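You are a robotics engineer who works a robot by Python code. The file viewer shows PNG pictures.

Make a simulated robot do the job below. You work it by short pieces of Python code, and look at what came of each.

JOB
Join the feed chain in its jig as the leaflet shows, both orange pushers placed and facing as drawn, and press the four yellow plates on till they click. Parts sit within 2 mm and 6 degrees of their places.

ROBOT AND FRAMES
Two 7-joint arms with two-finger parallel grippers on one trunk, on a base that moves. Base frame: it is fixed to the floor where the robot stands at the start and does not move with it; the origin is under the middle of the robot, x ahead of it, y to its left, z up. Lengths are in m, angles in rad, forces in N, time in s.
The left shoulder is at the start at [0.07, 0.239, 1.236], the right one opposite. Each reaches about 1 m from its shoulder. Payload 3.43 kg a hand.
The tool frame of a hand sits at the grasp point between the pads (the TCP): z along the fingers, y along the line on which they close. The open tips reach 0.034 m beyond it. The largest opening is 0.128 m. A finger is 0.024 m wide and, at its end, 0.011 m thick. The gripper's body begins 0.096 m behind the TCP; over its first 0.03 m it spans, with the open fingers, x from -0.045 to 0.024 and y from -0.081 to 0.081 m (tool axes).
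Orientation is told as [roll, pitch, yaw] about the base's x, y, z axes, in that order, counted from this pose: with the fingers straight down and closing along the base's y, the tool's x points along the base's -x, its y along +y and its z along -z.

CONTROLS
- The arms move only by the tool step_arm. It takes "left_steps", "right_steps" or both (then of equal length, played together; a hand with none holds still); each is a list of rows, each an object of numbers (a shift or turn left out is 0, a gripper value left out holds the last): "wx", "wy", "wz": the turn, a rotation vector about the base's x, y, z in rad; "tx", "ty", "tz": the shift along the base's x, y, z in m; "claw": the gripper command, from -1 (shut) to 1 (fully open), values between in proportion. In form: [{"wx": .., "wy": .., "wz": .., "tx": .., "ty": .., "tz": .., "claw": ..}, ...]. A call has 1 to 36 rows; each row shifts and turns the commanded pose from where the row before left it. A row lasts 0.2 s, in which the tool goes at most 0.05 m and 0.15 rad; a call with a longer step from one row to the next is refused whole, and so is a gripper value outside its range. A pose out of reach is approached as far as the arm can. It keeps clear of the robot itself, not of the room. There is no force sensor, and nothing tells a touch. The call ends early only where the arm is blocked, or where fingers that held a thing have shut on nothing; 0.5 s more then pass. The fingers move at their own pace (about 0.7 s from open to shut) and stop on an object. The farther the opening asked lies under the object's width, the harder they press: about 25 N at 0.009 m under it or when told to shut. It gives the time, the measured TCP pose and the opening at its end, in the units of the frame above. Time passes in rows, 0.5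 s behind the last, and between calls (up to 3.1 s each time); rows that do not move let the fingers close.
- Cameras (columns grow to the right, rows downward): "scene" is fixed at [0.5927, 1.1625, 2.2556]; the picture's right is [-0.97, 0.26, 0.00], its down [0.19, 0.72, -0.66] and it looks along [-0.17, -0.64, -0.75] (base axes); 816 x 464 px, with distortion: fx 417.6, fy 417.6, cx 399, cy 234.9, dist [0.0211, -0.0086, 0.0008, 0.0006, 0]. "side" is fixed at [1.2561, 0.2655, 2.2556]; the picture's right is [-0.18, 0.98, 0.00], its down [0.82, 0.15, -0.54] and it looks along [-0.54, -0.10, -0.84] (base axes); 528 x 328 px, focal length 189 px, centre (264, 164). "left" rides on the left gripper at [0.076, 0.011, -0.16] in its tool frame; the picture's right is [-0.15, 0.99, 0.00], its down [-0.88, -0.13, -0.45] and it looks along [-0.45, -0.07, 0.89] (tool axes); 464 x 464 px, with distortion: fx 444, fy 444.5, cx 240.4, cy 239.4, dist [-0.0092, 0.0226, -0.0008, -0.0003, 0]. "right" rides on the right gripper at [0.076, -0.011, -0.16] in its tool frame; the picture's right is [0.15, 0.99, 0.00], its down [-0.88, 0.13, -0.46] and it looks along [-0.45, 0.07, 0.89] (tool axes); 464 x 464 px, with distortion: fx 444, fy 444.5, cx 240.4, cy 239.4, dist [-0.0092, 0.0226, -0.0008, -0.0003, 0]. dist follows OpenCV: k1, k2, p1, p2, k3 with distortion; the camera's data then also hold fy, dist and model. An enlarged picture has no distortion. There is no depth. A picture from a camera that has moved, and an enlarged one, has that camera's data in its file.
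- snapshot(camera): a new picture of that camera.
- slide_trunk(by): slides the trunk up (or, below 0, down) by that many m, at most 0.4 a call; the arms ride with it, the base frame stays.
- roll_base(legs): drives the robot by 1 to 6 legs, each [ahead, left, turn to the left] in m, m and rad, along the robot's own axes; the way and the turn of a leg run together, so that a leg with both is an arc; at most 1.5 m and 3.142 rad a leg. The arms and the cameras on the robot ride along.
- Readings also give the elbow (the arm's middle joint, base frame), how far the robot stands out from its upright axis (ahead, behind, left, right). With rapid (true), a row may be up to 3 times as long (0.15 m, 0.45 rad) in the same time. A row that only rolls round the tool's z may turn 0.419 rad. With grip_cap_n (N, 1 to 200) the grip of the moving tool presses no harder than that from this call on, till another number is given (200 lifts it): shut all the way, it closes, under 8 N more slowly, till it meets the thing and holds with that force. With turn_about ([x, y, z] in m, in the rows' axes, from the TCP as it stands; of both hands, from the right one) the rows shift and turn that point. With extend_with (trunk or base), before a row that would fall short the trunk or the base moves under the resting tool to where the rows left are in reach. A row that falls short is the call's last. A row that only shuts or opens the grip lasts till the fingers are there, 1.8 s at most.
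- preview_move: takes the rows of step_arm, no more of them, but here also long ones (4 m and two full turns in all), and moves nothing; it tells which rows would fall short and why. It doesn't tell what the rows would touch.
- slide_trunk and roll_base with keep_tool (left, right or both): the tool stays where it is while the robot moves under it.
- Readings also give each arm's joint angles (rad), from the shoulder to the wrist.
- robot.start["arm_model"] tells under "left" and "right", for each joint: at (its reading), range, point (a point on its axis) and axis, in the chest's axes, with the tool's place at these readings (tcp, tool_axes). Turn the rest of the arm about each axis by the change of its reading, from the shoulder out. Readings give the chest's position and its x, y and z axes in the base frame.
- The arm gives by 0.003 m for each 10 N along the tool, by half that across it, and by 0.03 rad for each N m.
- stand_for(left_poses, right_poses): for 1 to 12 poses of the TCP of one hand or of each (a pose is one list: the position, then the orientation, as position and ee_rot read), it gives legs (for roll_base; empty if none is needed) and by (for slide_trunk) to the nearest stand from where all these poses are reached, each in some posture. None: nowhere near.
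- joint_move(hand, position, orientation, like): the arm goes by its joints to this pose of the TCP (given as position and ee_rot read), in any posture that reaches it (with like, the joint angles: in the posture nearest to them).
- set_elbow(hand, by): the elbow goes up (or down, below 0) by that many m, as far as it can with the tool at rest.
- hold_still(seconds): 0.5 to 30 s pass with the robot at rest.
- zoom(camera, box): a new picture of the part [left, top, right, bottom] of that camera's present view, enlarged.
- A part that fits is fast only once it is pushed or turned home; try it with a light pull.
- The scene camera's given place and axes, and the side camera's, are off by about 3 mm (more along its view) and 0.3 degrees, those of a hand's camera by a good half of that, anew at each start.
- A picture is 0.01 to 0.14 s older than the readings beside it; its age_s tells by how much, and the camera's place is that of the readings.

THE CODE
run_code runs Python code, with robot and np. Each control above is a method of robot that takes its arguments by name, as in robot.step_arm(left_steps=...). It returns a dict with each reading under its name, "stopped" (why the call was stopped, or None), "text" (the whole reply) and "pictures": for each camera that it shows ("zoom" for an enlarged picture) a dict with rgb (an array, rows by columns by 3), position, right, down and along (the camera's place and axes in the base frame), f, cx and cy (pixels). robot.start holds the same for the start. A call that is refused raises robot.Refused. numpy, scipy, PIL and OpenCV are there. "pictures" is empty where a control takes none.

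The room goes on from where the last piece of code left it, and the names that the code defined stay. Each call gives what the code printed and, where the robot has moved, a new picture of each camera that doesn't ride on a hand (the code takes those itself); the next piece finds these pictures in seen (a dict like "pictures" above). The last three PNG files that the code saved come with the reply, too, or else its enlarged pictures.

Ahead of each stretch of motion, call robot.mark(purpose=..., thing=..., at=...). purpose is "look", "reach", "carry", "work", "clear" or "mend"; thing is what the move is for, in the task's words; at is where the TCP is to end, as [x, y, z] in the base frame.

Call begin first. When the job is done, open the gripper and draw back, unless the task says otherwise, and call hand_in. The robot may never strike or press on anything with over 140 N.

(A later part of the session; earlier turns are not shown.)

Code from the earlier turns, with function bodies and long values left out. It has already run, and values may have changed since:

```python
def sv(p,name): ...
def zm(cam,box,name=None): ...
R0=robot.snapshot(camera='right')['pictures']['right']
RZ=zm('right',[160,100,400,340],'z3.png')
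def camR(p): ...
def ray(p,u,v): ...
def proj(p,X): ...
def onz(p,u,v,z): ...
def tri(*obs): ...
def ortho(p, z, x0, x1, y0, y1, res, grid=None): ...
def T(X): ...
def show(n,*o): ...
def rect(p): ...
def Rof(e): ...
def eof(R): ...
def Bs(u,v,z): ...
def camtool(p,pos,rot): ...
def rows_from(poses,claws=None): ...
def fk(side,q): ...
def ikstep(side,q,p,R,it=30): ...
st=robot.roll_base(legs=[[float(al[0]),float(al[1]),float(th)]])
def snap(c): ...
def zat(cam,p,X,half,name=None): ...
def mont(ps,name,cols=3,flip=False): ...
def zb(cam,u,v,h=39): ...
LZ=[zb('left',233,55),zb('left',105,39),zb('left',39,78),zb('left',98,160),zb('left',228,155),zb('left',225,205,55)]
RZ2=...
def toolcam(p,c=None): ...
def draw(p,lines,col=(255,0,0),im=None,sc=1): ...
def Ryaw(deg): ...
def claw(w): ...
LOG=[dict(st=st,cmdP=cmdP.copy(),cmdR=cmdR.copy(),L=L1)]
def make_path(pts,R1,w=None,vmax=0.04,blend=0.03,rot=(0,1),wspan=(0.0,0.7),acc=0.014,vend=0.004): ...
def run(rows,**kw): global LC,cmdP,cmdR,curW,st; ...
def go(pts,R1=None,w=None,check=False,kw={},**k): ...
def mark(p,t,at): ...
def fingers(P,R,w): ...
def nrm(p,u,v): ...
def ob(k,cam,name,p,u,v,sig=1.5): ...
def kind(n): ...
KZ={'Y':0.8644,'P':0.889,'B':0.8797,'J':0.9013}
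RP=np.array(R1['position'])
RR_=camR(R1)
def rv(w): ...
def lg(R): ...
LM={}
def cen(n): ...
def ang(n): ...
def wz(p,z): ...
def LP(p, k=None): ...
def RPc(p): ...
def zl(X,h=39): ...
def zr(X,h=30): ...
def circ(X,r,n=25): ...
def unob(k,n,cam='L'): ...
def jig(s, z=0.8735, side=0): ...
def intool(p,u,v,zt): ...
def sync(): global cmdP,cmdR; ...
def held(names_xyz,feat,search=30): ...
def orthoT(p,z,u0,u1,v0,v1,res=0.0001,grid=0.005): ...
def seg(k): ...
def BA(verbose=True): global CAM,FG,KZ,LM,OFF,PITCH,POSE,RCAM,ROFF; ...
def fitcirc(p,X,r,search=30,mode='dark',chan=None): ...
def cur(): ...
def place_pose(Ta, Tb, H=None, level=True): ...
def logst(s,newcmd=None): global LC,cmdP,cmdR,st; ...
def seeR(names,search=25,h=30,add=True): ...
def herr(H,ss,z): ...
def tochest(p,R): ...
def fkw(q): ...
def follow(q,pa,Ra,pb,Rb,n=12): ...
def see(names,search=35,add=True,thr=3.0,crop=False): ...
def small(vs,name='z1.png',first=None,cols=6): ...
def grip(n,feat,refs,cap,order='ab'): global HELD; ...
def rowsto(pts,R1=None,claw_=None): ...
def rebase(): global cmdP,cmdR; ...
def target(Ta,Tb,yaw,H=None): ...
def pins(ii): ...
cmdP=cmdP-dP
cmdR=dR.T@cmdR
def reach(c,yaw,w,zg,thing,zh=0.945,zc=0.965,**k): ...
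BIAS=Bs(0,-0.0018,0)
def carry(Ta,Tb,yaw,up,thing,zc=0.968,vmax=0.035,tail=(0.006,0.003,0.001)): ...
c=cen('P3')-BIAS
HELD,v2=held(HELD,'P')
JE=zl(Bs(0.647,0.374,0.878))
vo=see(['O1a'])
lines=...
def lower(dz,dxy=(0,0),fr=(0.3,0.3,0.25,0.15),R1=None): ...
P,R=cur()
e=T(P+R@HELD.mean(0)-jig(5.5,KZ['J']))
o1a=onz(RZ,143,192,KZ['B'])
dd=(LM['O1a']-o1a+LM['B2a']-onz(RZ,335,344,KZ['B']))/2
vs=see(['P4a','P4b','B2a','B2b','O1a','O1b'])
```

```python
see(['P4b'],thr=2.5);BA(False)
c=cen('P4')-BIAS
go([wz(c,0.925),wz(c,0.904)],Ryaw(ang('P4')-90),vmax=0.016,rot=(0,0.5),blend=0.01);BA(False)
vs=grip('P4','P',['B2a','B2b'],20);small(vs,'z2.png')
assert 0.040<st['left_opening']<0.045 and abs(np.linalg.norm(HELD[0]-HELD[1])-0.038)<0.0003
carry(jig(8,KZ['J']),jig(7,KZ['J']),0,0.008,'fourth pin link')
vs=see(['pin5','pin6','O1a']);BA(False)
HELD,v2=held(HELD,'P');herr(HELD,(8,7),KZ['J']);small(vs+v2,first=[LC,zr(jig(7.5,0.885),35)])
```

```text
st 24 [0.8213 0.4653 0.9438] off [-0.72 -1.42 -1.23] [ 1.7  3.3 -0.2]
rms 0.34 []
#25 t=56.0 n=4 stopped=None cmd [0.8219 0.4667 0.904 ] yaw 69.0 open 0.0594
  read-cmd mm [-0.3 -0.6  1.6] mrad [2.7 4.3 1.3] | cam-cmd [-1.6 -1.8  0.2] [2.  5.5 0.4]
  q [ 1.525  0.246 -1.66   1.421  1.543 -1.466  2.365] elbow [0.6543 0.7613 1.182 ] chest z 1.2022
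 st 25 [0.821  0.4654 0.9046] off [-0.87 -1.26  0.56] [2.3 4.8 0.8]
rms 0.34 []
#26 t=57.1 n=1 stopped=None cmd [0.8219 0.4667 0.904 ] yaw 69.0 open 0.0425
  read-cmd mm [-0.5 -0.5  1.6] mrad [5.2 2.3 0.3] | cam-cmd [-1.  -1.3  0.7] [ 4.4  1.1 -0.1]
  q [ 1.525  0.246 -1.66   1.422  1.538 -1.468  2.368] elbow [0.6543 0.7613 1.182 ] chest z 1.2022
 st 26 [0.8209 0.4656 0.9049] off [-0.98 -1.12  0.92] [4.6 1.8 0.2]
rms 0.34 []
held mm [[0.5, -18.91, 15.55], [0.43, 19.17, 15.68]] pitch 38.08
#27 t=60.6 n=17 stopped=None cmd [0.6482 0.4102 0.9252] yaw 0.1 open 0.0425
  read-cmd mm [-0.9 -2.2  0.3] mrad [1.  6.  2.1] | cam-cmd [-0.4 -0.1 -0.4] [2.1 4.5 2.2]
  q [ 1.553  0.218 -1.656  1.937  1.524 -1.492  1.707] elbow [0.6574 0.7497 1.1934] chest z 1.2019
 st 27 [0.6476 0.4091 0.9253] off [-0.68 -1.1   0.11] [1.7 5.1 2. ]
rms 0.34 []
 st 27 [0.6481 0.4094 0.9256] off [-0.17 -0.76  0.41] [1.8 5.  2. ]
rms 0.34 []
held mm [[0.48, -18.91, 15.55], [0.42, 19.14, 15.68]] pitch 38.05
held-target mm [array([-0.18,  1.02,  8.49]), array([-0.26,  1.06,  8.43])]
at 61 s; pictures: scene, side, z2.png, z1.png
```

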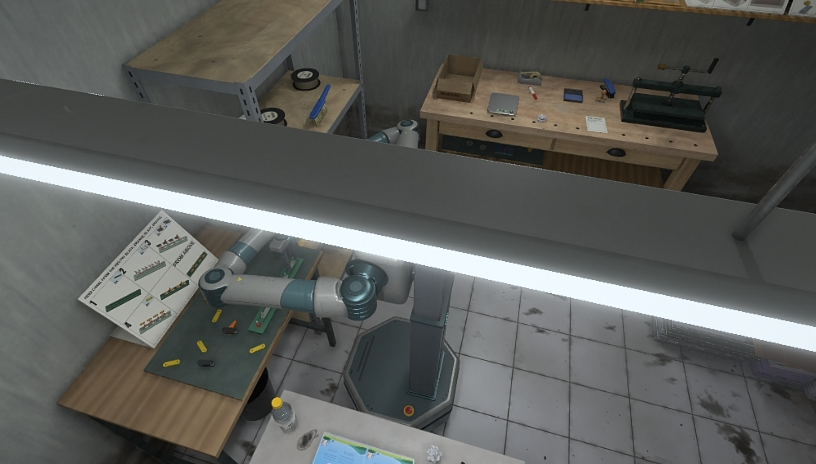

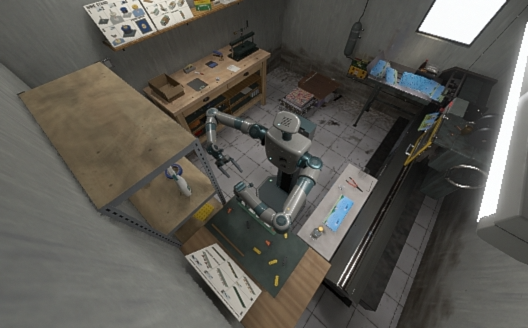

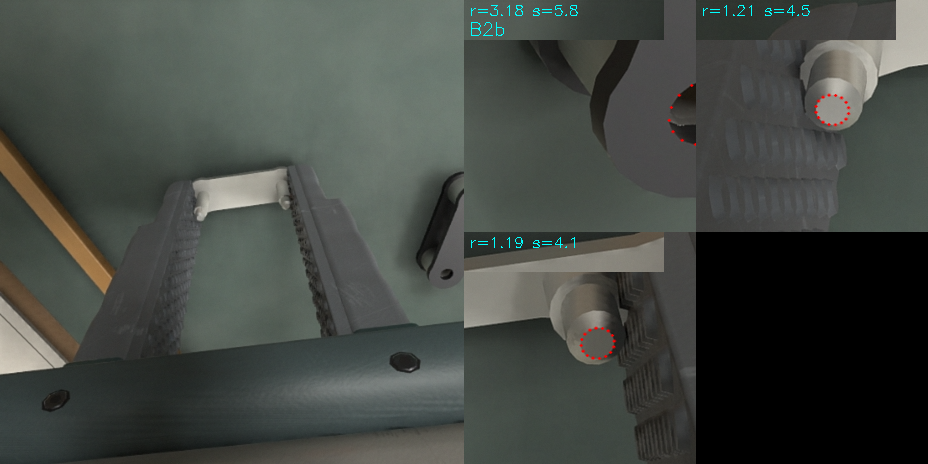

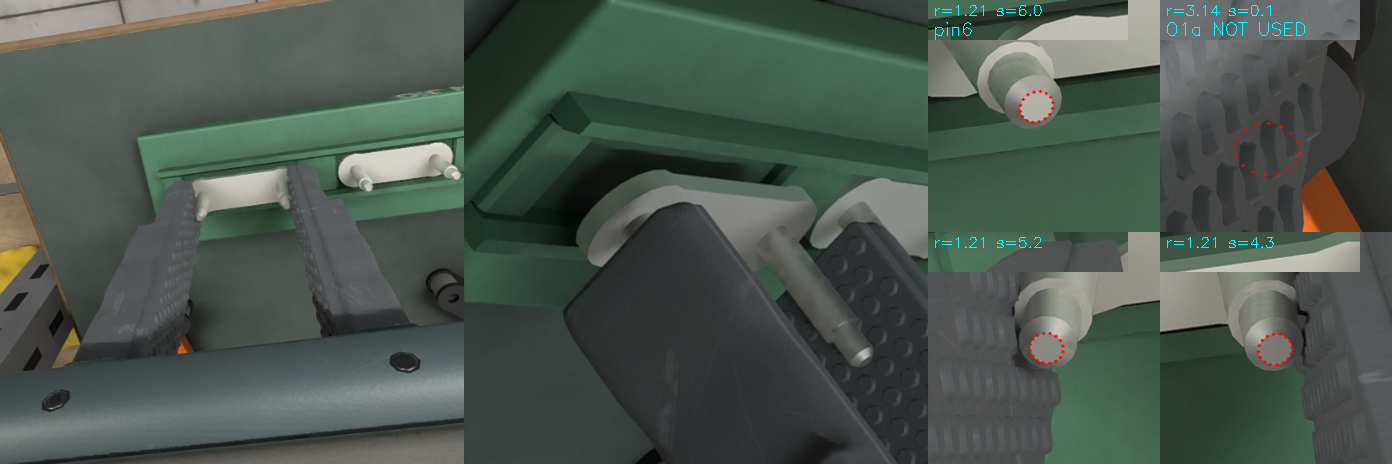

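```python
see(['pin5','B2a']);BA(False);herr(HELD,(8,7),KZ['J'])
lower(0.0080,(-0.0001,-0.0009))
vs=see(['pin5','pin6','B2a']);BA(False);herr(HELD,(8,7),KZ['J'])
P,R=cur();e=T(P+R@HELD.mean(0)-jig(7.5,KZ['J']))
if abs(e[0])<0.001 and abs(e[1])<0.001 and e[2]<0.0015:
    mark('clear','fourth pin link',cmdP)
    run([dict(claw=claw(0.060))]);BA(False)
    LM['pin7']=jig(7,KZ['J']);LM['pin8']=jig(8,KZ['J'])
    vs=see(['pin6','O1a','pin7','pin8']);BA();pins(range(1,9))
small(vs,first=[LC,zl(jig(7.5,0.88),75)])
```

```text
st 27 [0.6481 0.4094 0.9255] off [-0.15 -0.77  0.34] [1.7 5.2 1.9]
rms 0.34 []
held-target mm [array([-0.18,  1.  ,  8.46]), array([-0.26,  1.04,  8.4 ])]
#28 t=61.8 n=4 stopped=None cmd [0.6481 0.4093 0.9172] yaw 0.1 open 0.0425
  read-cmd mm [-0.3  0.   0.8] mrad [1.  6.  2.1] | cam-cmd [ 0.4  0.1 -0.1] [0.5 5.8 0.4]
  q [ 1.539  0.216 -1.665  1.93   1.51  -1.485  1.702] elbow [0.6558 0.7488 1.1859] chest z 1.2019
 st 28 [0.6481 0.4092 0.9175] off [-0.   -0.1   0.36] [0.8 5.9 1.3]
rms 0.34 []
 st 28 [0.6485 0.4089 0.9176] off [ 0.4  -0.42  0.44] [0.8 5.9 1.2]
rms 0.33 []
held-target mm [array([0.24, 0.42, 0.58]), array([0.19, 0.47, 0.48])]
#29 t=62.3 n=1 stopped=None cmd [0.6481 0.4093 0.9172] yaw 0.1 open 0.0595
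  read-cmd mm [-1.5 -1.1 -0.2] mrad [ 4.  -3.   1.1] | cam-cmd [-0.1 -1.5 -0.4] [4.8 0.9 1. ]
  q [ 1.541  0.213 -1.669  1.934  1.503 -1.487  1.71 ] elbow [0.6589 0.7464 1.1883] chest z 1.2019
 st 29 [0.6475 0.4081 0.917 ] off [-0.61 -1.16 -0.15] [ 4.2 -0.7  1.1]
rms 0.33 []
mount [ 0.85 -0.32  0.38  1.87 -2.13  0.67] sd [0.3 0.2 0.6 1.  1.2 0.7] finger,pitch [11.75  0.83 33.94 38.  ] {'Y': 0.8645, 'P': 0.8893, 'B': 0.88, 'J': 0.9014} sdz 0.61
 st 27 [0.648  0.4094 0.9255] off [-0.28 -0.77  0.3 ] [1.7 5.2 1.8]
 st 28 [0.6484 0.4088 0.9176] off [ 0.29 -0.49  0.39] [1.  5.5 1.2]
 st 29 [0.648  0.4085 0.9173] off [-0.1  -0.81  0.16] [ 4.3 -0.7  0.9]
rms 0.33 []
{1: [0.49, -0.36, -0.01], 2: [0.31, -0.36, 0.02], 3: [-0.59, 0.17, 0.0], 4: [-0.37, 0.17, -0.02], 5: [0.03, -0.09, -0.02], 6: [-0.01, -0.08, -0.01], 7: [-0.06, 0.38, -0.0], 8: [-0.13, 0.39, -0.0]}
at 62 s; pictures: scene, side, z1.png
```

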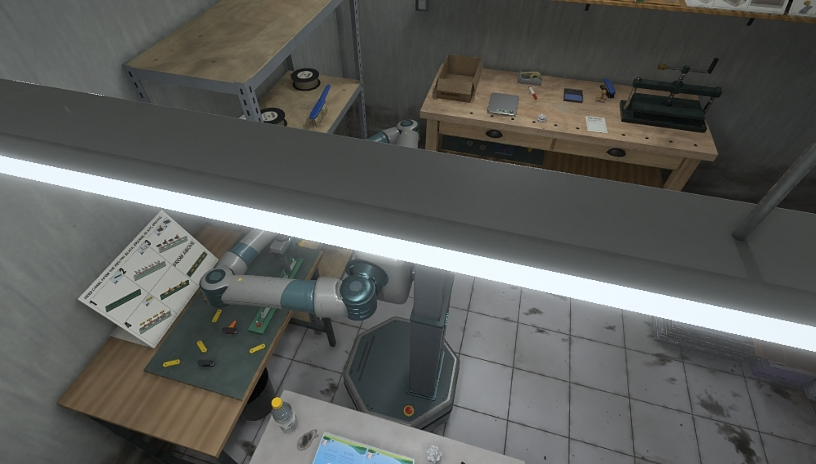

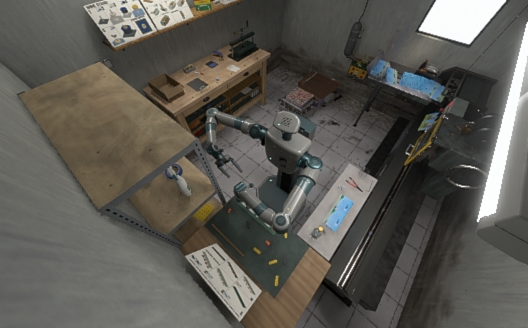

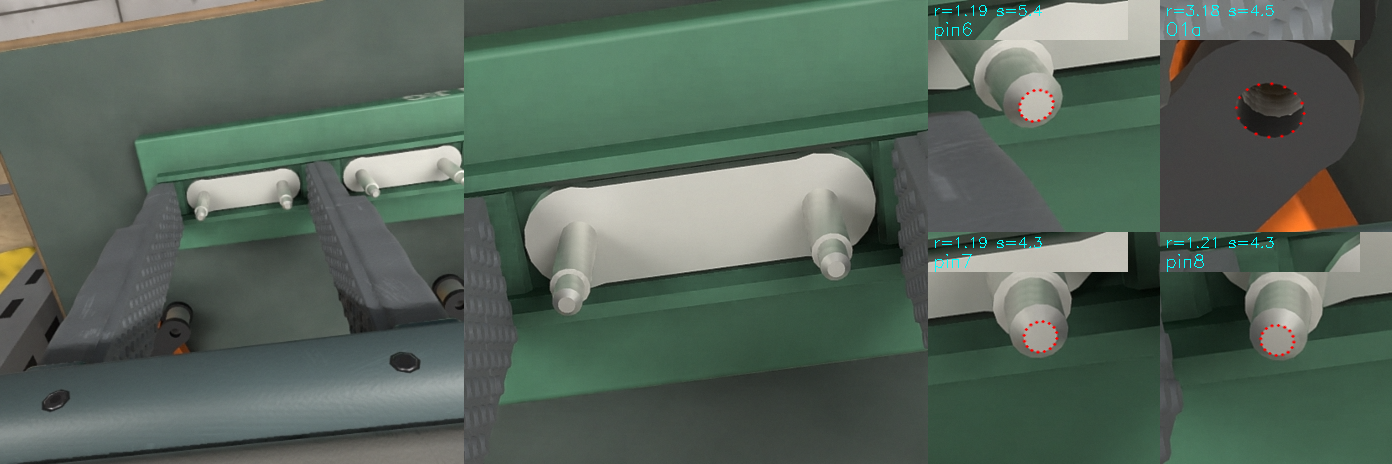

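```python
def RP0(p): 
    return toolcam(p,(RP+np.array([0.0007,-0.0004,0]),rv([0,0,-0.0006])@RR_))
p=LP(LZ[3],0);c=cen('O2');ex=(LM['O2a']-LM['O2b'])/0.038;ey=np.cross([0,0,1],ex)
print(T(ex),T(ey))
X,e=tri((p,52,727-464),(RP0(RZ2[4]),576-464,708-464));print('tip',X,e)
for u,v in((52,727),(60,743),(197,678),(241,766)):
    d=onz(p,u,v-464,0.876)-c;print('pusher',round(d@ex*1e3,1),round(d@ey*1e3,1))
for u,v in((300,690),(225,735),(215,567)):
    d=onz(p,u,v-464,0.880)-c;print('plate',round(d@ex*1e3,1),round(d@ey*1e3,1))
# plate thickness from the yellow plate's hole (top rim against bottom rim)
p=LP(LOG[1]['Z'][2],1)
ims=[draw(p,[circ(wz(LM['Y1b'],KZ['Y']-t),r) for r in(0.00238,0.0092)],sc=1.5) for t in (0,0.003)]
p=LP(LOG[1]['Z'][3],1)
ims+=[draw(p,[circ(wz(LM['B1a'],z),0.0092) for z in(KZ['B'],KZ['Y']-0.003)],sc=1.5)]
mont(ims,'z1.png')
mont([zb('left',50,290,50),zm('side',[180,140,270,230])['rgb'][:,32:496][np.r_[0:328,np.zeros(136,int)]]],'z2.png',2)
print(T(LM['O1a']),T(LM['O1b']),ang('O1'))
p=LP(LOG[27]['L'],27)
for z in (0.8,0.7,0.6): print(z,T(onz(p,38,272,z)),T(onz(p,62,345,z)),T(onz(p,0,305,z)))
```

```text
[-0.9797 -0.2003 -0.0011] [ 0.2003 -0.9797  0.    ]
tip [0.991  0.2288 0.8756] [0.0004 0.0004]
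pusher 9.4 39.2
pusher 6.2 39.3
pusher 9.0 9.6
pusher -8.6 9.7
plate 1.7 -8.7
plate -1.5 8.1
plate 26.8 -4.6
[0.7246 0.3595 0.88  ] [0.7499 0.3305 0.8799] -48.891536449954344
0.8 [0.7212 0.2444 0.8   ] [0.7911 0.2396 0.8   ] [0.7458 0.2046 0.8   ]
0.7 [0.7735 0.183  0.7   ] [0.8679 0.1766 0.7   ] [0.8068 0.1293 0.7   ]
0.6 [0.8258 0.1217 0.6   ] [0.9447 0.1136 0.6   ] [0.8677 0.0541 0.6   ]
at 62 s; pictures: z2.png
```

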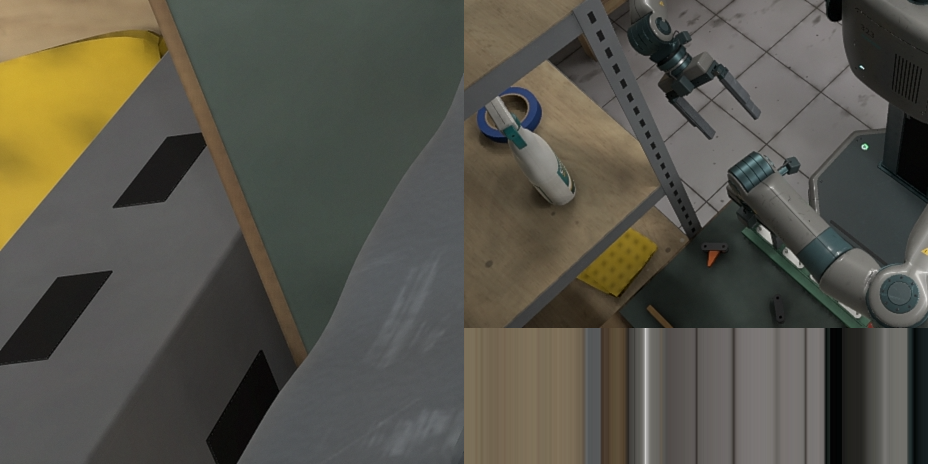

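```python
zz=zb('left',50,290,50)
def az(p,u,v):
    o,d=ray(p,u,v);return T(o)[:2],T(d)[:2]/np.linalg.norm(d[:2])
for u,v in((243,232),(62,458)):
    o,d=az(LP(zz),u,v);print('left cam: corner line',[(uu,round((o+d*(uu-o[0])/d[0])[1],4)) for uu in(0.71,0.72,0.73)])
for u,v in((545-464,314),(600-464,215),(640-464,145)):
    o,d=az(R0,u,v);print('right cam edge',[(uu,round((o+d*(uu-o[0])/d[0])[1],4)) for uu in(0.72,0.76)])
def ograsp(n):
    a,b=LM[n+'a'],LM[n+'b']
    x=(a-b)/0.038 if n=='O1' else (b-a)/0.038   # tool x: toward the red pin when placed
    yaw=np.degrees(np.arctan2(-T(x)[1],-T(x)[0]));R=Ryaw(yaw)
    return cen(n)+R@np.array([-0.003,0.0155,0]),yaw
g,yw=ograsp('O1');print(T(g),yw,[T(ograsp('O2')[0]),ograsp('O2')[1]])
for c in([-0.024,-0.075,0],[0.024,-0.075,0],[-0.056,-0.02,0]): print(T(g+Ryaw(yw)@np.array(c)))
mont(ims[1:],'z1.png',2)
```

```text
left cam: corner line [(0.71, np.float64(0.2782)), (0.72, np.float64(0.2681)), (0.73, np.float64(0.258))]
left cam: corner line [(0.71, np.float64(0.2742)), (0.72, np.float64(0.2638)), (0.73, np.float64(0.2535))]
right cam edge [(0.72, np.float64(0.2704)), (0.76, np.float64(0.2761))]
right cam edge [(0.72, np.float64(0.272)), (0.76, np.float64(0.2781))]
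right cam edge [(0.72, np.float64(0.2756)), (0.76, np.float64(0.2827))]
[0.7509 0.3529 0.88  ] -48.891536449954344 [array([0.7396, 0.7247, 0.88  ]), np.float64(-168.4469280434953)]
[0.7102 0.2855 0.88  ]
[0.6786 0.3217 0.88  ]
[0.7727 0.2975 0.88  ]
at 62 s; pictures: z1.png
```

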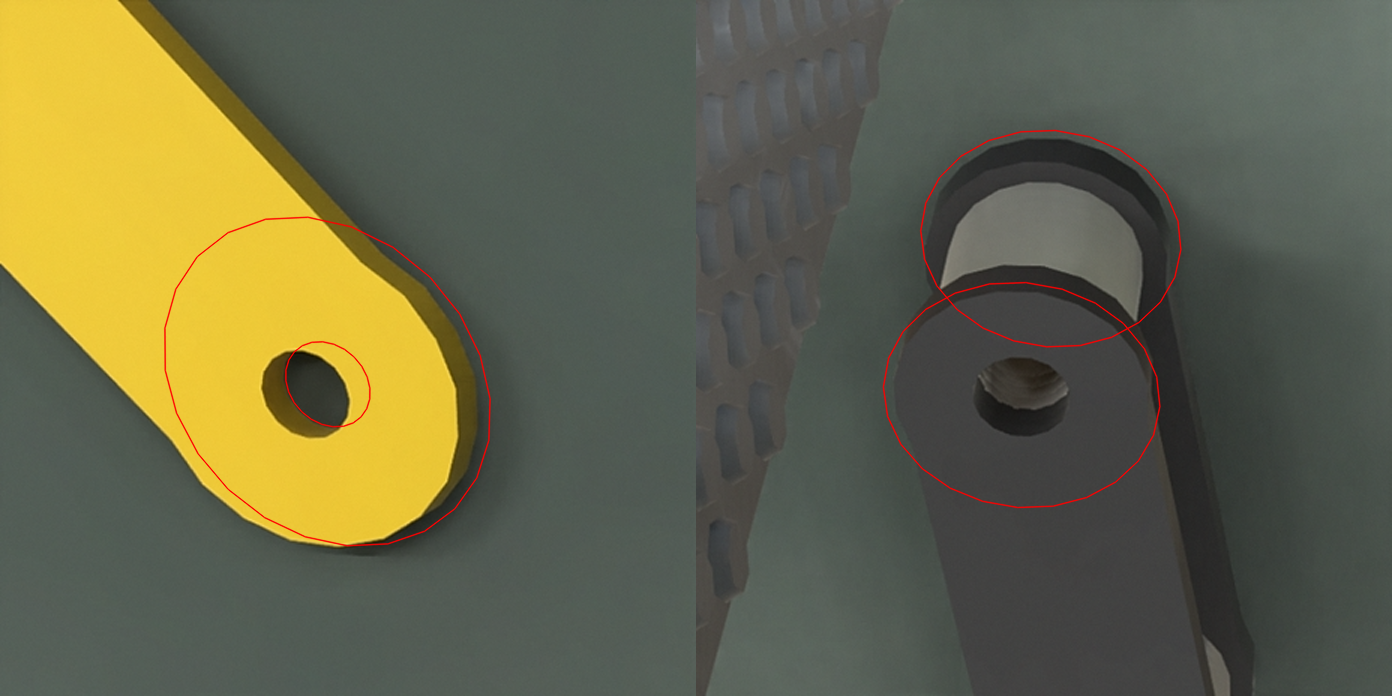

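```python
def ograsp(n):
    a,b=LM[n+'a'],LM[n+'b']
    x=(a-b) if n=='O1' else (b-a)
    yaw=np.degrees(np.arctan2(-T(x)[1],-T(x)[0]));R=Ryaw(yaw)
    return cen(n)+R@np.array([-0.0025,0.0156,0]),yaw
g,yw=ograsp('O1')
mark('reach','orange pusher link',wz(g,0.8975))
gh=g+Bs(0,0.005,0)
go([wz(cmdP,0.96),wz(gh+Bs(0,0.004,0),0.96),wz(gh,0.935)],Ryaw(yw),None,blend=0.02,rot=(0.15,0.85),vmax=0.025,check=True);BA(False)
vs=see(['O1a','O1b','pin7','pin8']);BA(False);small(vs,first=[LC,zl(wz(g,0.875),75)])
sv(zm('side',[185,165,255,225]),'z2.png')
```

```text
#30 t=64.9 n=11 stopped=None cmd [0.7507 0.3583 0.935 ] yaw -48.9 open 0.0595
  read-cmd mm [-1.3  0.1 -0.9] mrad [-0.6  2.2 -0.4] | cam-cmd [ 1.8 -1.4 -0.9] [ 1.   1.5 -2.5]
  q [ 1.543  0.077 -1.625  1.508  1.545 -1.51   0.56 ] elbow [0.6656 0.6874 1.1923] chest z 1.2064
 st 30 [0.7508 0.3576 0.9343] off [ 0.19 -0.69 -0.73] [ 0.4  1.7 -1.3]
rms 0.33 []
 st 30 [0.7504 0.3579 0.9342] off [-0.26 -0.39 -0.82] [ 0.5  1.8 -1.4]
rms 0.33 []
at 65 s; pictures: scene, side, z1.png, z2.png
```

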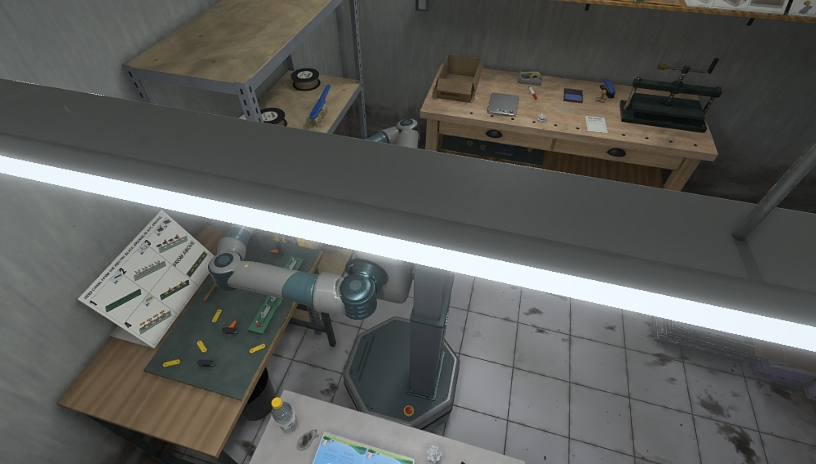

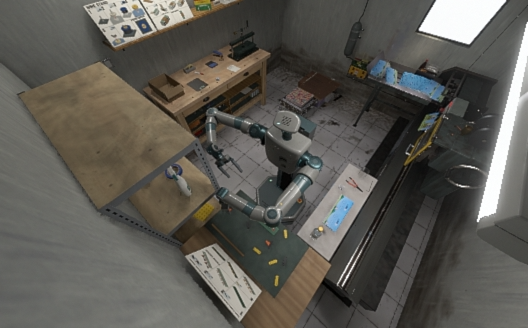

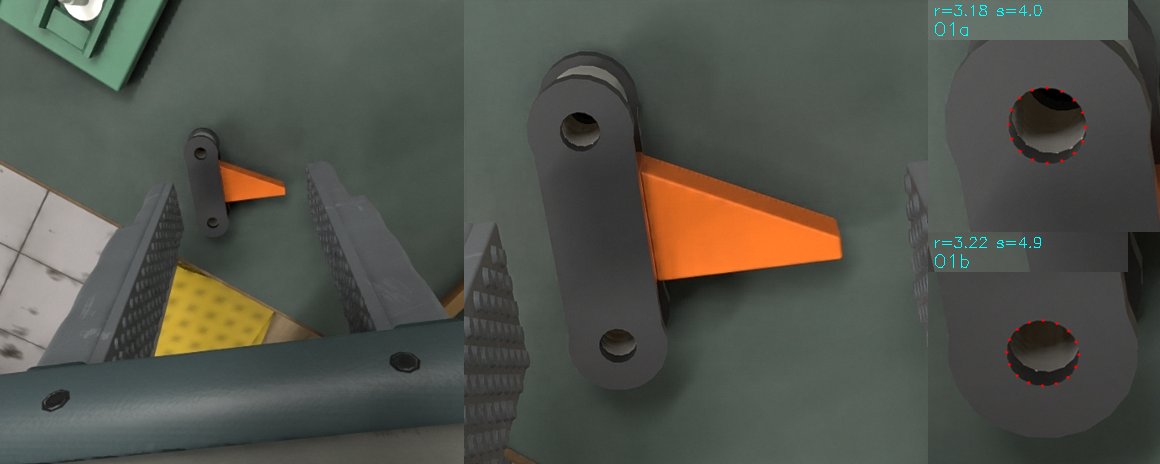

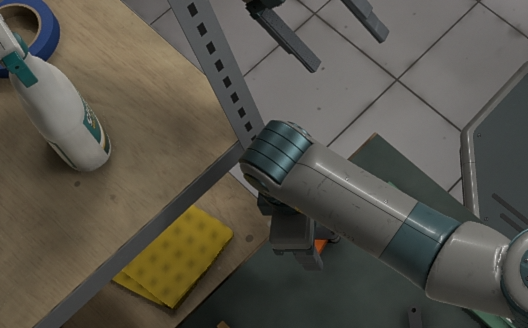

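```python
g,yw=ograsp('O1');c=g+Bs(0,0.0006,0)
go([wz(c,0.92),wz(c,0.8982)],Ryaw(yw),vmax=0.012,rot=(0,0.5),blend=0.008);BA(False)
vs=see(['O1a','O1b']);BA(False);P,R=cur();print(T(P),(np.array([LM['O1a'],LM['O1b']])-P)@R*1e3)
vs+=grip('O1','B',[],20);small(vs,first=[LC,zl(wz(g,0.875),85)])
```

```text
#31 t=66.4 n=6 stopped=None cmd [0.7505 0.3536 0.8982] yaw -49.8 open 0.0595
  read-cmd mm [-0.9 -2.2  1.6] mrad [ 1.   3.5 -0.1] | cam-cmd [-1.2 -1.3 -0.8] [ 2.   5.8 -0.4]
  q [ 1.491  0.059 -1.653  1.482  1.499 -1.478  0.541] elbow [0.6592 0.6811 1.1695] chest z 1.2064
 st 31 [0.7496 0.3521 0.8984] off [-0.91 -1.52  0.21] [ 1.4  4.5 -0.3]
rms 0.33 []
 st 31 [0.7493 0.3522 0.8983] off [-1.19 -1.38  0.13] [ 1.5  4.5 -0.3]
rms 0.33 []
[0.7493 0.3522 0.8983] [[ 21.1445 -14.1787  18.4605]
 [-16.8559 -14.1686  18.2846]]
#32 t=67.4 n=1 stopped=None cmd [0.7505 0.3536 0.8982] yaw -49.8 open 0.0473
  read-cmd mm [-0.4 -2.1  1.4] mrad [-4.6  3.9  1.9] | cam-cmd [ 0.4 -1.5 -0.4] [-3.8  2.5 -1.3]
  q [ 1.489  0.063 -1.649  1.484  1.497 -1.475  0.541] elbow [0.6611 0.6804 1.1689] chest z 1.2064
 st 32 [0.7503 0.3518 0.8987] off [-0.22 -1.75  0.45] [-3.9  3.3  0.2]
rms 0.33 []
held mm [[21.51, -15.86, 18.72], [-16.72, -16.04, 18.73]] pitch 38.24
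at 67 s; pictures: scene, side, z1.png
```

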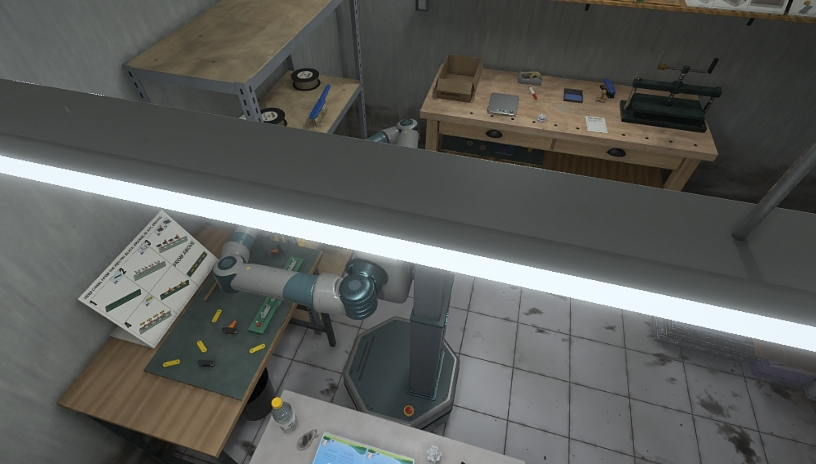

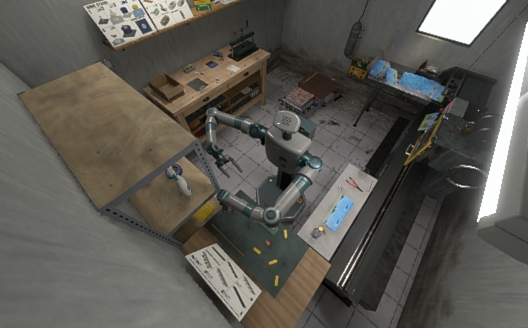

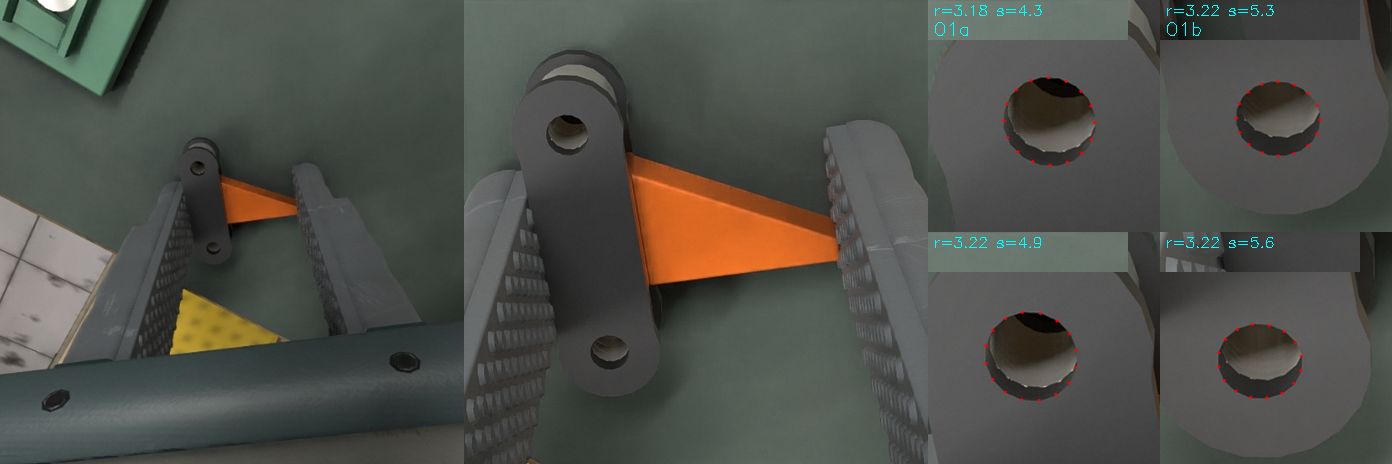

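```python
HELD[:,2]=[0.01845,0.0182];HELD,v2=held(HELD,'B')
ZS=KZ['B']+KZ['J']-KZ['P']+0.003;HB=KZ['B']-KZ['Y']+0.003;print(ZS,HB)
BIAS=Bs(0,-0.0013,0)
carry(wz(LM['pin6'],ZS),wz(LM['pin7'],ZS),-90,KZ['J']+HB+0.004-ZS,'orange pusher link',zc=0.966,vmax=0.03,tail=(0.004,0.002,0.001))
vs=see(['pin3','pin4','pin5','pin8','B2a','B2b']);BA(False)
HELD,v2=held(HELD,'B')
def perr(ns,z,H=None):
    H=HELD if H is None else H
    P,R=cur();e=np.array([T(w-wz(LM[n],z)) for w,n in zip(P+H@R.T,ns)]);print('held-pins mm',(e*1e3).round(2).tolist());return e
perr(('pin6','pin7'),ZS);small(vs+v2,first=[LC,zr(jig(6.7,0.9),35)])
```

```text
held mm [[21.6, -15.81, 18.45], [-16.45, -15.96, 18.2]] pitch 38.05
0.8951751782638738 0.018508476141615767
#33 t=70.4 n=12 stopped=None cmd [0.6637 0.4454 0.9423] yaw -89.8 open 0.0473
  read-cmd mm [-1.1  0.5  0.6] mrad [-1.   6.   3.5] | cam-cmd [ 0.3 -1.2  0.9] [-1.2  4.2  2. ]
  q [ 1.557  0.307 -1.627  1.958  1.538 -1.517  0.07 ] elbow [0.6509 0.7874 1.198 ] chest z 1.2061
 st 33 [0.6633 0.4448 0.943 ] off [-0.35 -0.58  0.73] [-1.2  5.   2.7]
rms 0.33 []
 st 33 [0.6633 0.4454 0.9431] off [-0.38 -0.02  0.77] [-1.2  5.   2.6]
rms 0.33 []
held mm [[21.64, -15.85, 18.45], [-16.43, -15.97, 18.2]] pitch 38.07
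held-pins mm [[-0.52, 1.56, 29.49], [-0.4, 1.05, 29.78]]
at 70 s; pictures: scene, side, z1.png
```

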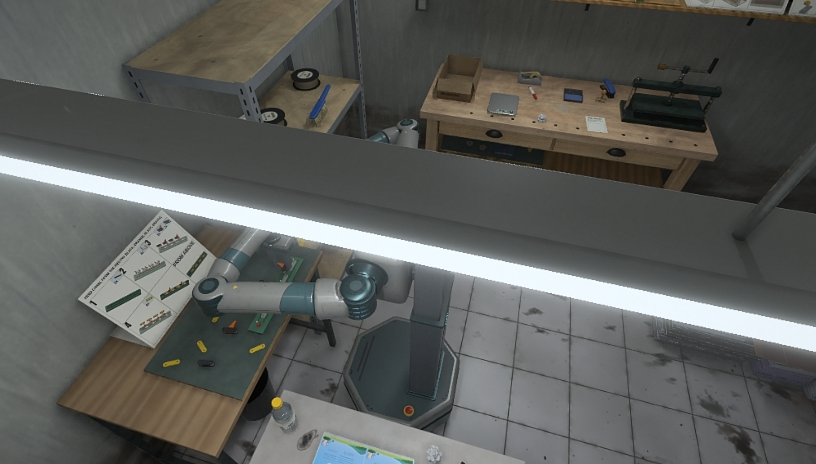

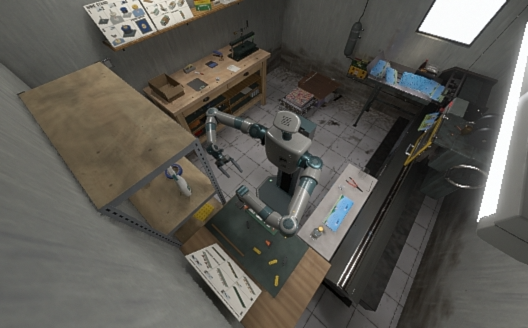

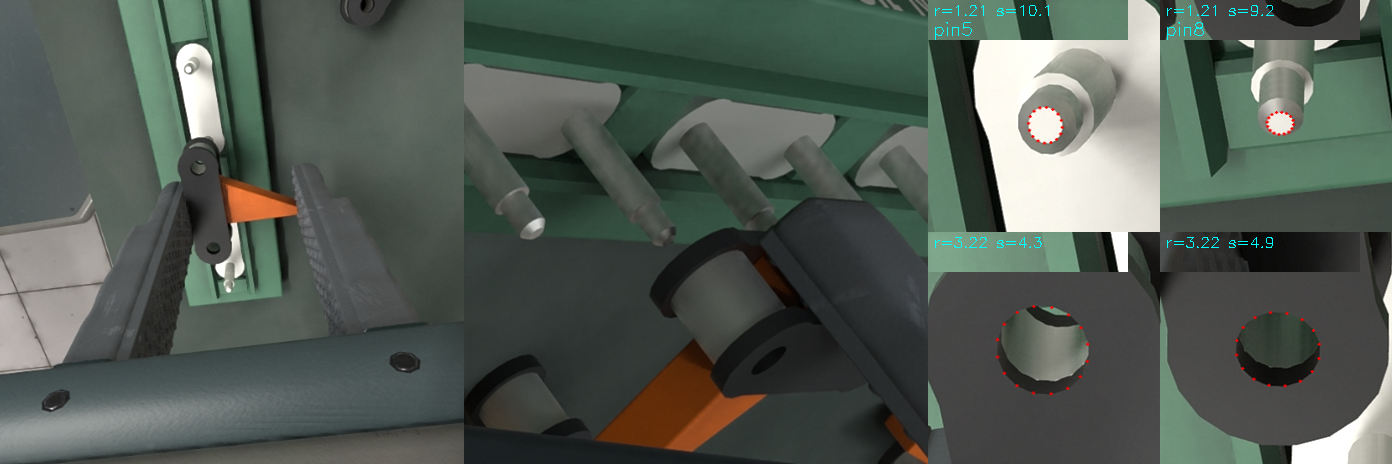

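```python
def down_to(ns,zrel,Z,gain=0.8,fr=(0.1,0.25,0.35,0.3),yaw=True):
    e=perr(ns,Z);m=e.mean(0)
    dy=-(e[1,0]-e[0,0])/0.038*gain if yaw else 0
    lower(m[2]-zrel,(-gain*m[0],-gain*m[1]),fr,rv([0,0,dy])@cmdR)
down_to(('pin6','pin7'),0.021,ZS)
vs=see(['pin5','pin8']);BA(False)
H2,v2=held(HELD,'B');perr(('pin6','pin7'),ZS,H2);small(vs+v2,first=[LC,zr(jig(6.7,0.9),35)])
```

```text
held-pins mm [[-0.52, 1.56, 29.49], [-0.4, 1.05, 29.78]]
#34 t=71.6 n=4 stopped=None cmd [0.664  0.4443 0.9337] yaw -89.9 open 0.0473
  read-cmd mm [-0.3 -1.6  1. ] mrad [ 1.   0.  -0.8] | cam-cmd [-0.4 -2.1 -0.1] [ 2.1 -0.7 -1.2]
  q [ 1.546  0.3   -1.637  1.957  1.518 -1.511  0.068] elbow [0.6512 0.7799 1.1919] chest z 1.2061
 st 34 [0.6637 0.4428 0.9342] off [-0.37 -1.53  0.52] [ 1.4 -0.1 -0.8]
rms 0.33 [((1, 'L', ('F', -1, 1)), array([ 2.5, -0.9]))]
 st 34 [0.6629 0.4431 0.9344] off [-1.11 -1.28  0.72] [ 1.4 -0.  -1. ]
rms 0.33 [((1, 'L', ('F', -1, 1)), array([ 2.5, -0.9]))]
held mm [[21.64, -15.85, 18.45], [-16.42, -15.99, 18.2]] pitch 38.07
held-pins mm [[-0.73, -0.53, 20.77], [-0.88, -1.05, 20.97]]
at 72 s; pictures: scene, side, z1.png
```

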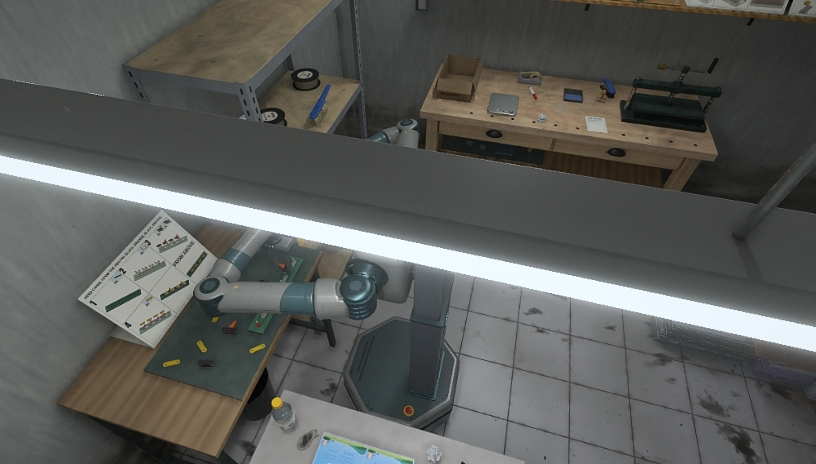

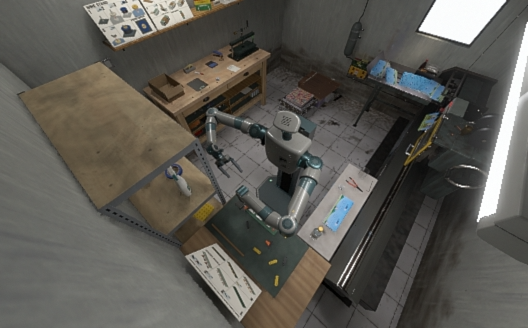

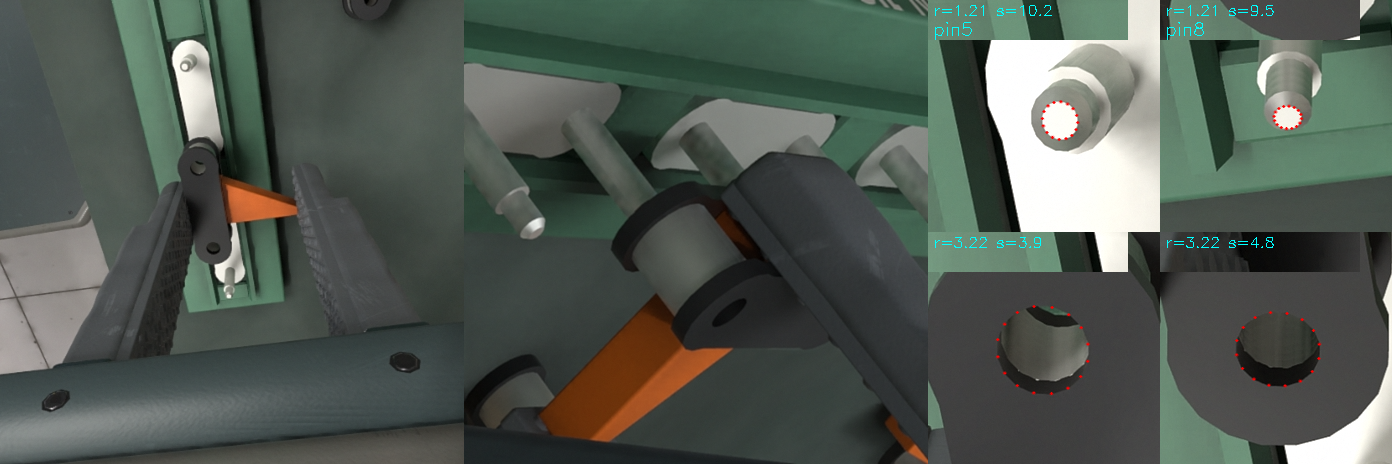

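```python
down_to(('pin6','pin7'),0.0155,ZS,gain=0.7,fr=(0.05,0.2,0.35,0.4))
vs=see(['pin5','pin8']);BA(False)
H2,v2=held(HELD,'B');perr(('pin6','pin7'),ZS,H2);small(vs+v2,first=[LC,zr(jig(6.7,0.9),35)])
```

```text
held-pins mm [[-0.73, -0.53, 20.77], [-0.86, -1.05, 20.97]]
#35 t=72.5 n=4 stopped=None cmd [0.6646 0.4449 0.9283] yaw -89.8 open 0.0473
  read-cmd mm [-1.9 -1.2  3. ] mrad [-2.  -2.  -4.2] | cam-cmd [-1.  -2.7  2. ] [-2.1  0.5 -5.5]
  q [ 1.539  0.302 -1.639  1.955  1.511 -1.508  0.066] elbow [0.6488 0.7842 1.1939] chest z 1.2062
 st 35 [0.6632 0.4431 0.9305] off [-1.4  -1.79  2.2 ] [-1.9 -0.7 -4.7]
rms 0.33 [((1, 'L', ('F', -1, 1)), array([ 2.6, -0.9]))]
 st 35 [0.6633 0.4432 0.9312] off [-1.28 -1.69  2.92] [-2.  -0.7 -4.4]
rms 0.34 [((1, 'L', ('F', -1, 1)), array([ 2.6, -0.9]))]
held mm [[21.68, -15.86, 18.45], [-16.42, -15.99, 18.2]] pitch 38.11
held-pins mm [[-0.3, -0.39, 17.52], [-0.47, -0.98, 17.85]]
at 73 s; pictures: scene, side, z1.png
```

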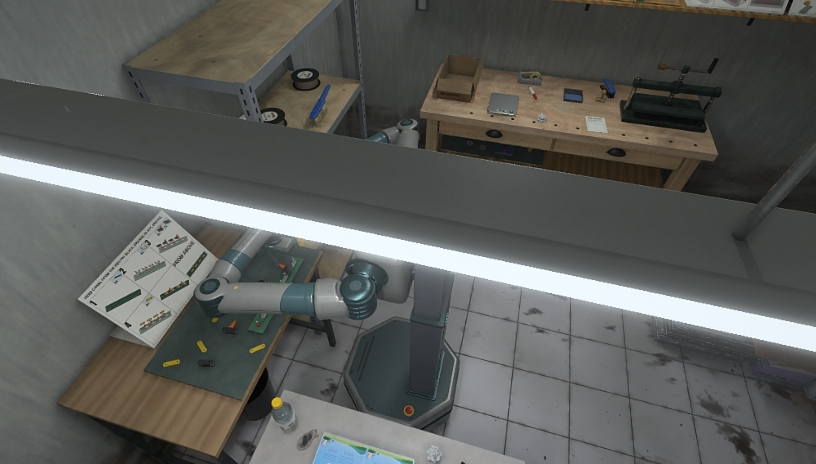

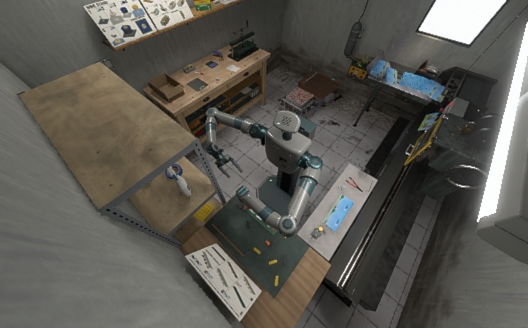

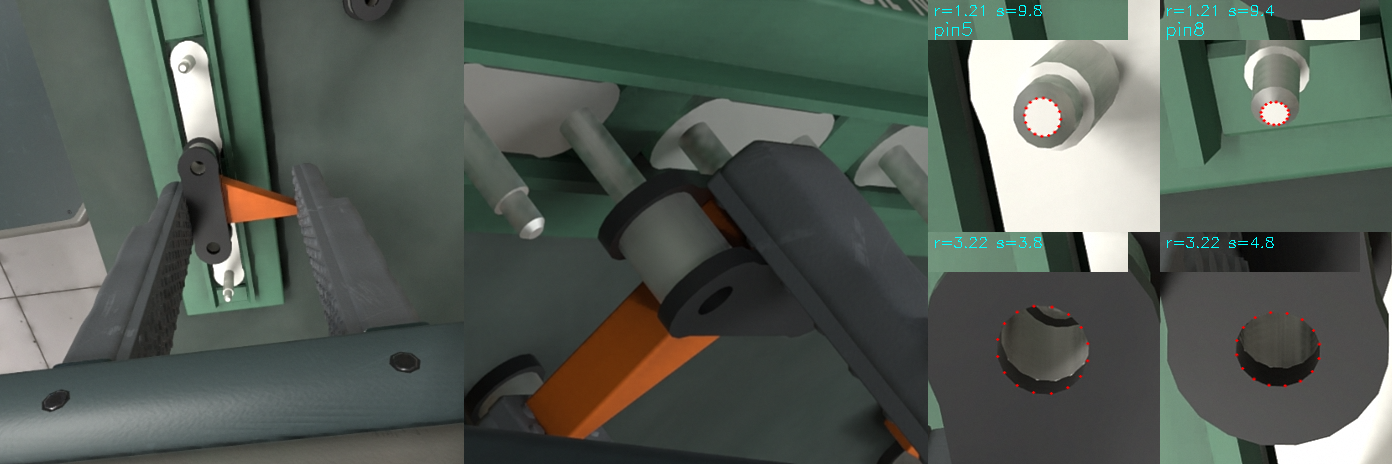

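```python
LOG[-1]['contact']=True
RA=zr(jig(6.7,0.9),35)
run(rowsto([cmdP+Bs(0.0002,0.0003,0.0015),cmdP+Bs(0.0004,0.0007,0.0015),cmdP+Bs(0.0004,0.0007,0.0005),cmdP+Bs(0.0004,0.0007,-0.0005)]));LOG[-1]['contact']=True;BA(False)
vs=see(['pin5','pin8']);BA(False)
H2,v2=held(HELD,'B');perr(('pin6','pin7'),ZS,H2);RB=zr(jig(6.7,0.9),35);small(vs+v2,first=[RA,RB])
```

```text
#36 t=73.6 n=4 stopped=None cmd [0.665  0.4456 0.9278] yaw -89.8 open 0.0473
  read-cmd mm [-2.  -1.6  3.4] mrad [-6.   3.  -4.2] | cam-cmd [-0.9 -3.4  3.2] [-7.8  2.8 -5. ]
  q [ 1.538  0.305 -1.637  1.953  1.513 -1.506  0.059] elbow [0.6486 0.7845 1.1921] chest z 1.2065
 st 36 [0.6635 0.4431 0.9311] off [-1.44 -2.48  3.33] [-6.9  2.9 -4.6]
rms 0.34 [((1, 'L', ('F', -1, 1)), array([ 2.6, -0.9]))]
 st 36 [0.6635 0.4435 0.9313] off [-1.43 -2.07  3.48] [-6.9  2.9 -4.9]
rms 0.34 [((1, 'L', ('F', -1, 1)), array([ 2.6, -0.9]))]
held mm [[21.68, -15.88, 18.45], [-16.44, -16.01, 18.2]] pitch 38.13
held-pins mm [[-0.1, -0.12, 17.53], [-0.3, -0.74, 18.04]]
at 74 s; pictures: scene, side, z1.png
```

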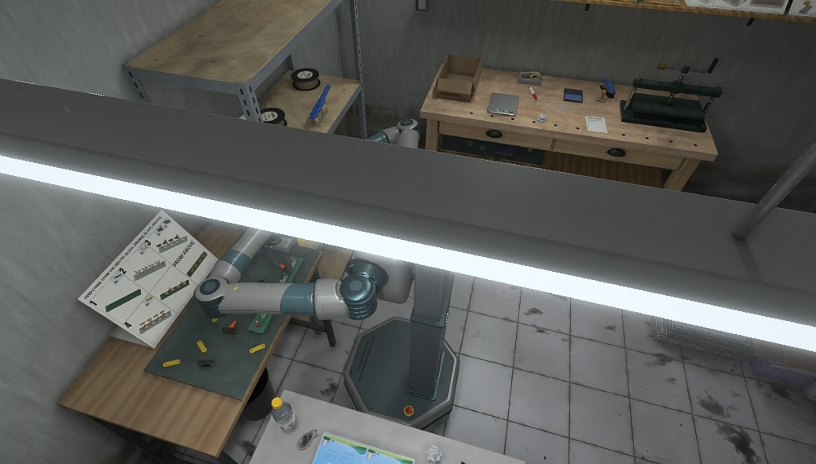

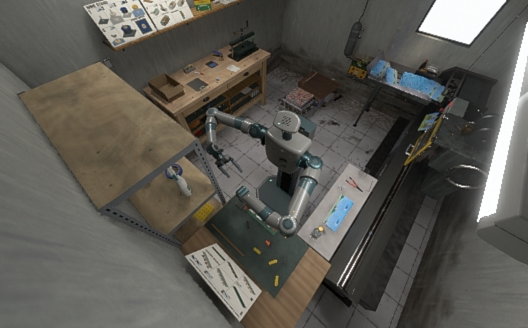

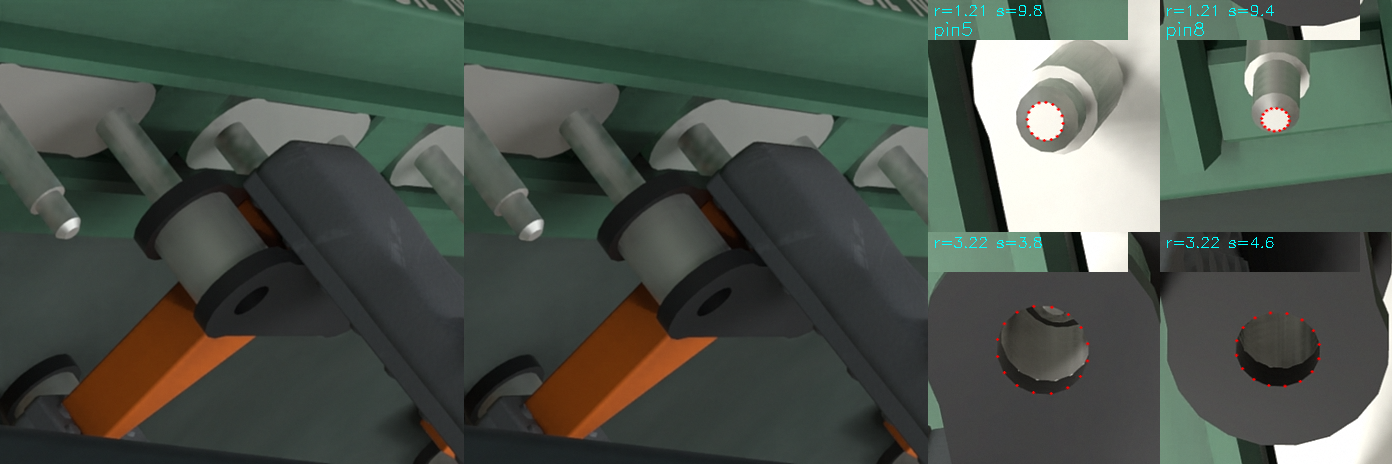

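```python
mark('mend','orange pusher link',cmdP)
run(rowsto([cmdP+Bs(0,0,0.002),cmdP+Bs(0,0,0.003)]));LOG[-1]['contact']=True;BA(False)
vs=see(['pin5','pin8']);BA(False)
H2,v2=held(HELD,'B');perr(('pin6','pin7'),ZS,H2);RB=zr(jig(6.7,0.9),35);small(vs+v2,first=[zl(LM['pin8']),RB])
```

```text
#37 t=74.1 n=2 stopped=None cmd [0.665  0.4456 0.9308] yaw -89.8 open 0.0473
  read-cmd mm [-1.5 -2.3 -0.1] mrad [-5.   3.  -4.2] | cam-cmd [-0.6 -3.2  0.4] [-7.   3.8 -4.7]
  q [ 1.538  0.305 -1.635  1.951  1.515 -1.506  0.059] elbow [0.6489 0.7841 1.193 ] chest z 1.2063
 st 37 [0.6639 0.4428 0.9309] off [-1.08 -2.75  0.17] [-6.   3.4 -4.5]
rms 0.34 [((1, 'L', ('F', -1, 1)), array([ 2.6, -0.9]))]
 st 37 [0.6637 0.4436 0.9312] off [-1.3  -2.01  0.46] [-6.1  3.4 -4.9]
rms 0.34 [((1, 'L', ('F', -1, 1)), array([ 2.6, -0.9]))]
held mm [[21.7, -15.9, 18.45], [-16.44, -16.03, 18.2]] pitch 38.14
held-pins mm [[0.0, 0.03, 17.54], [-0.21, -0.63, 18.02]]
at 74 s; pictures: scene, side, z1.png
```

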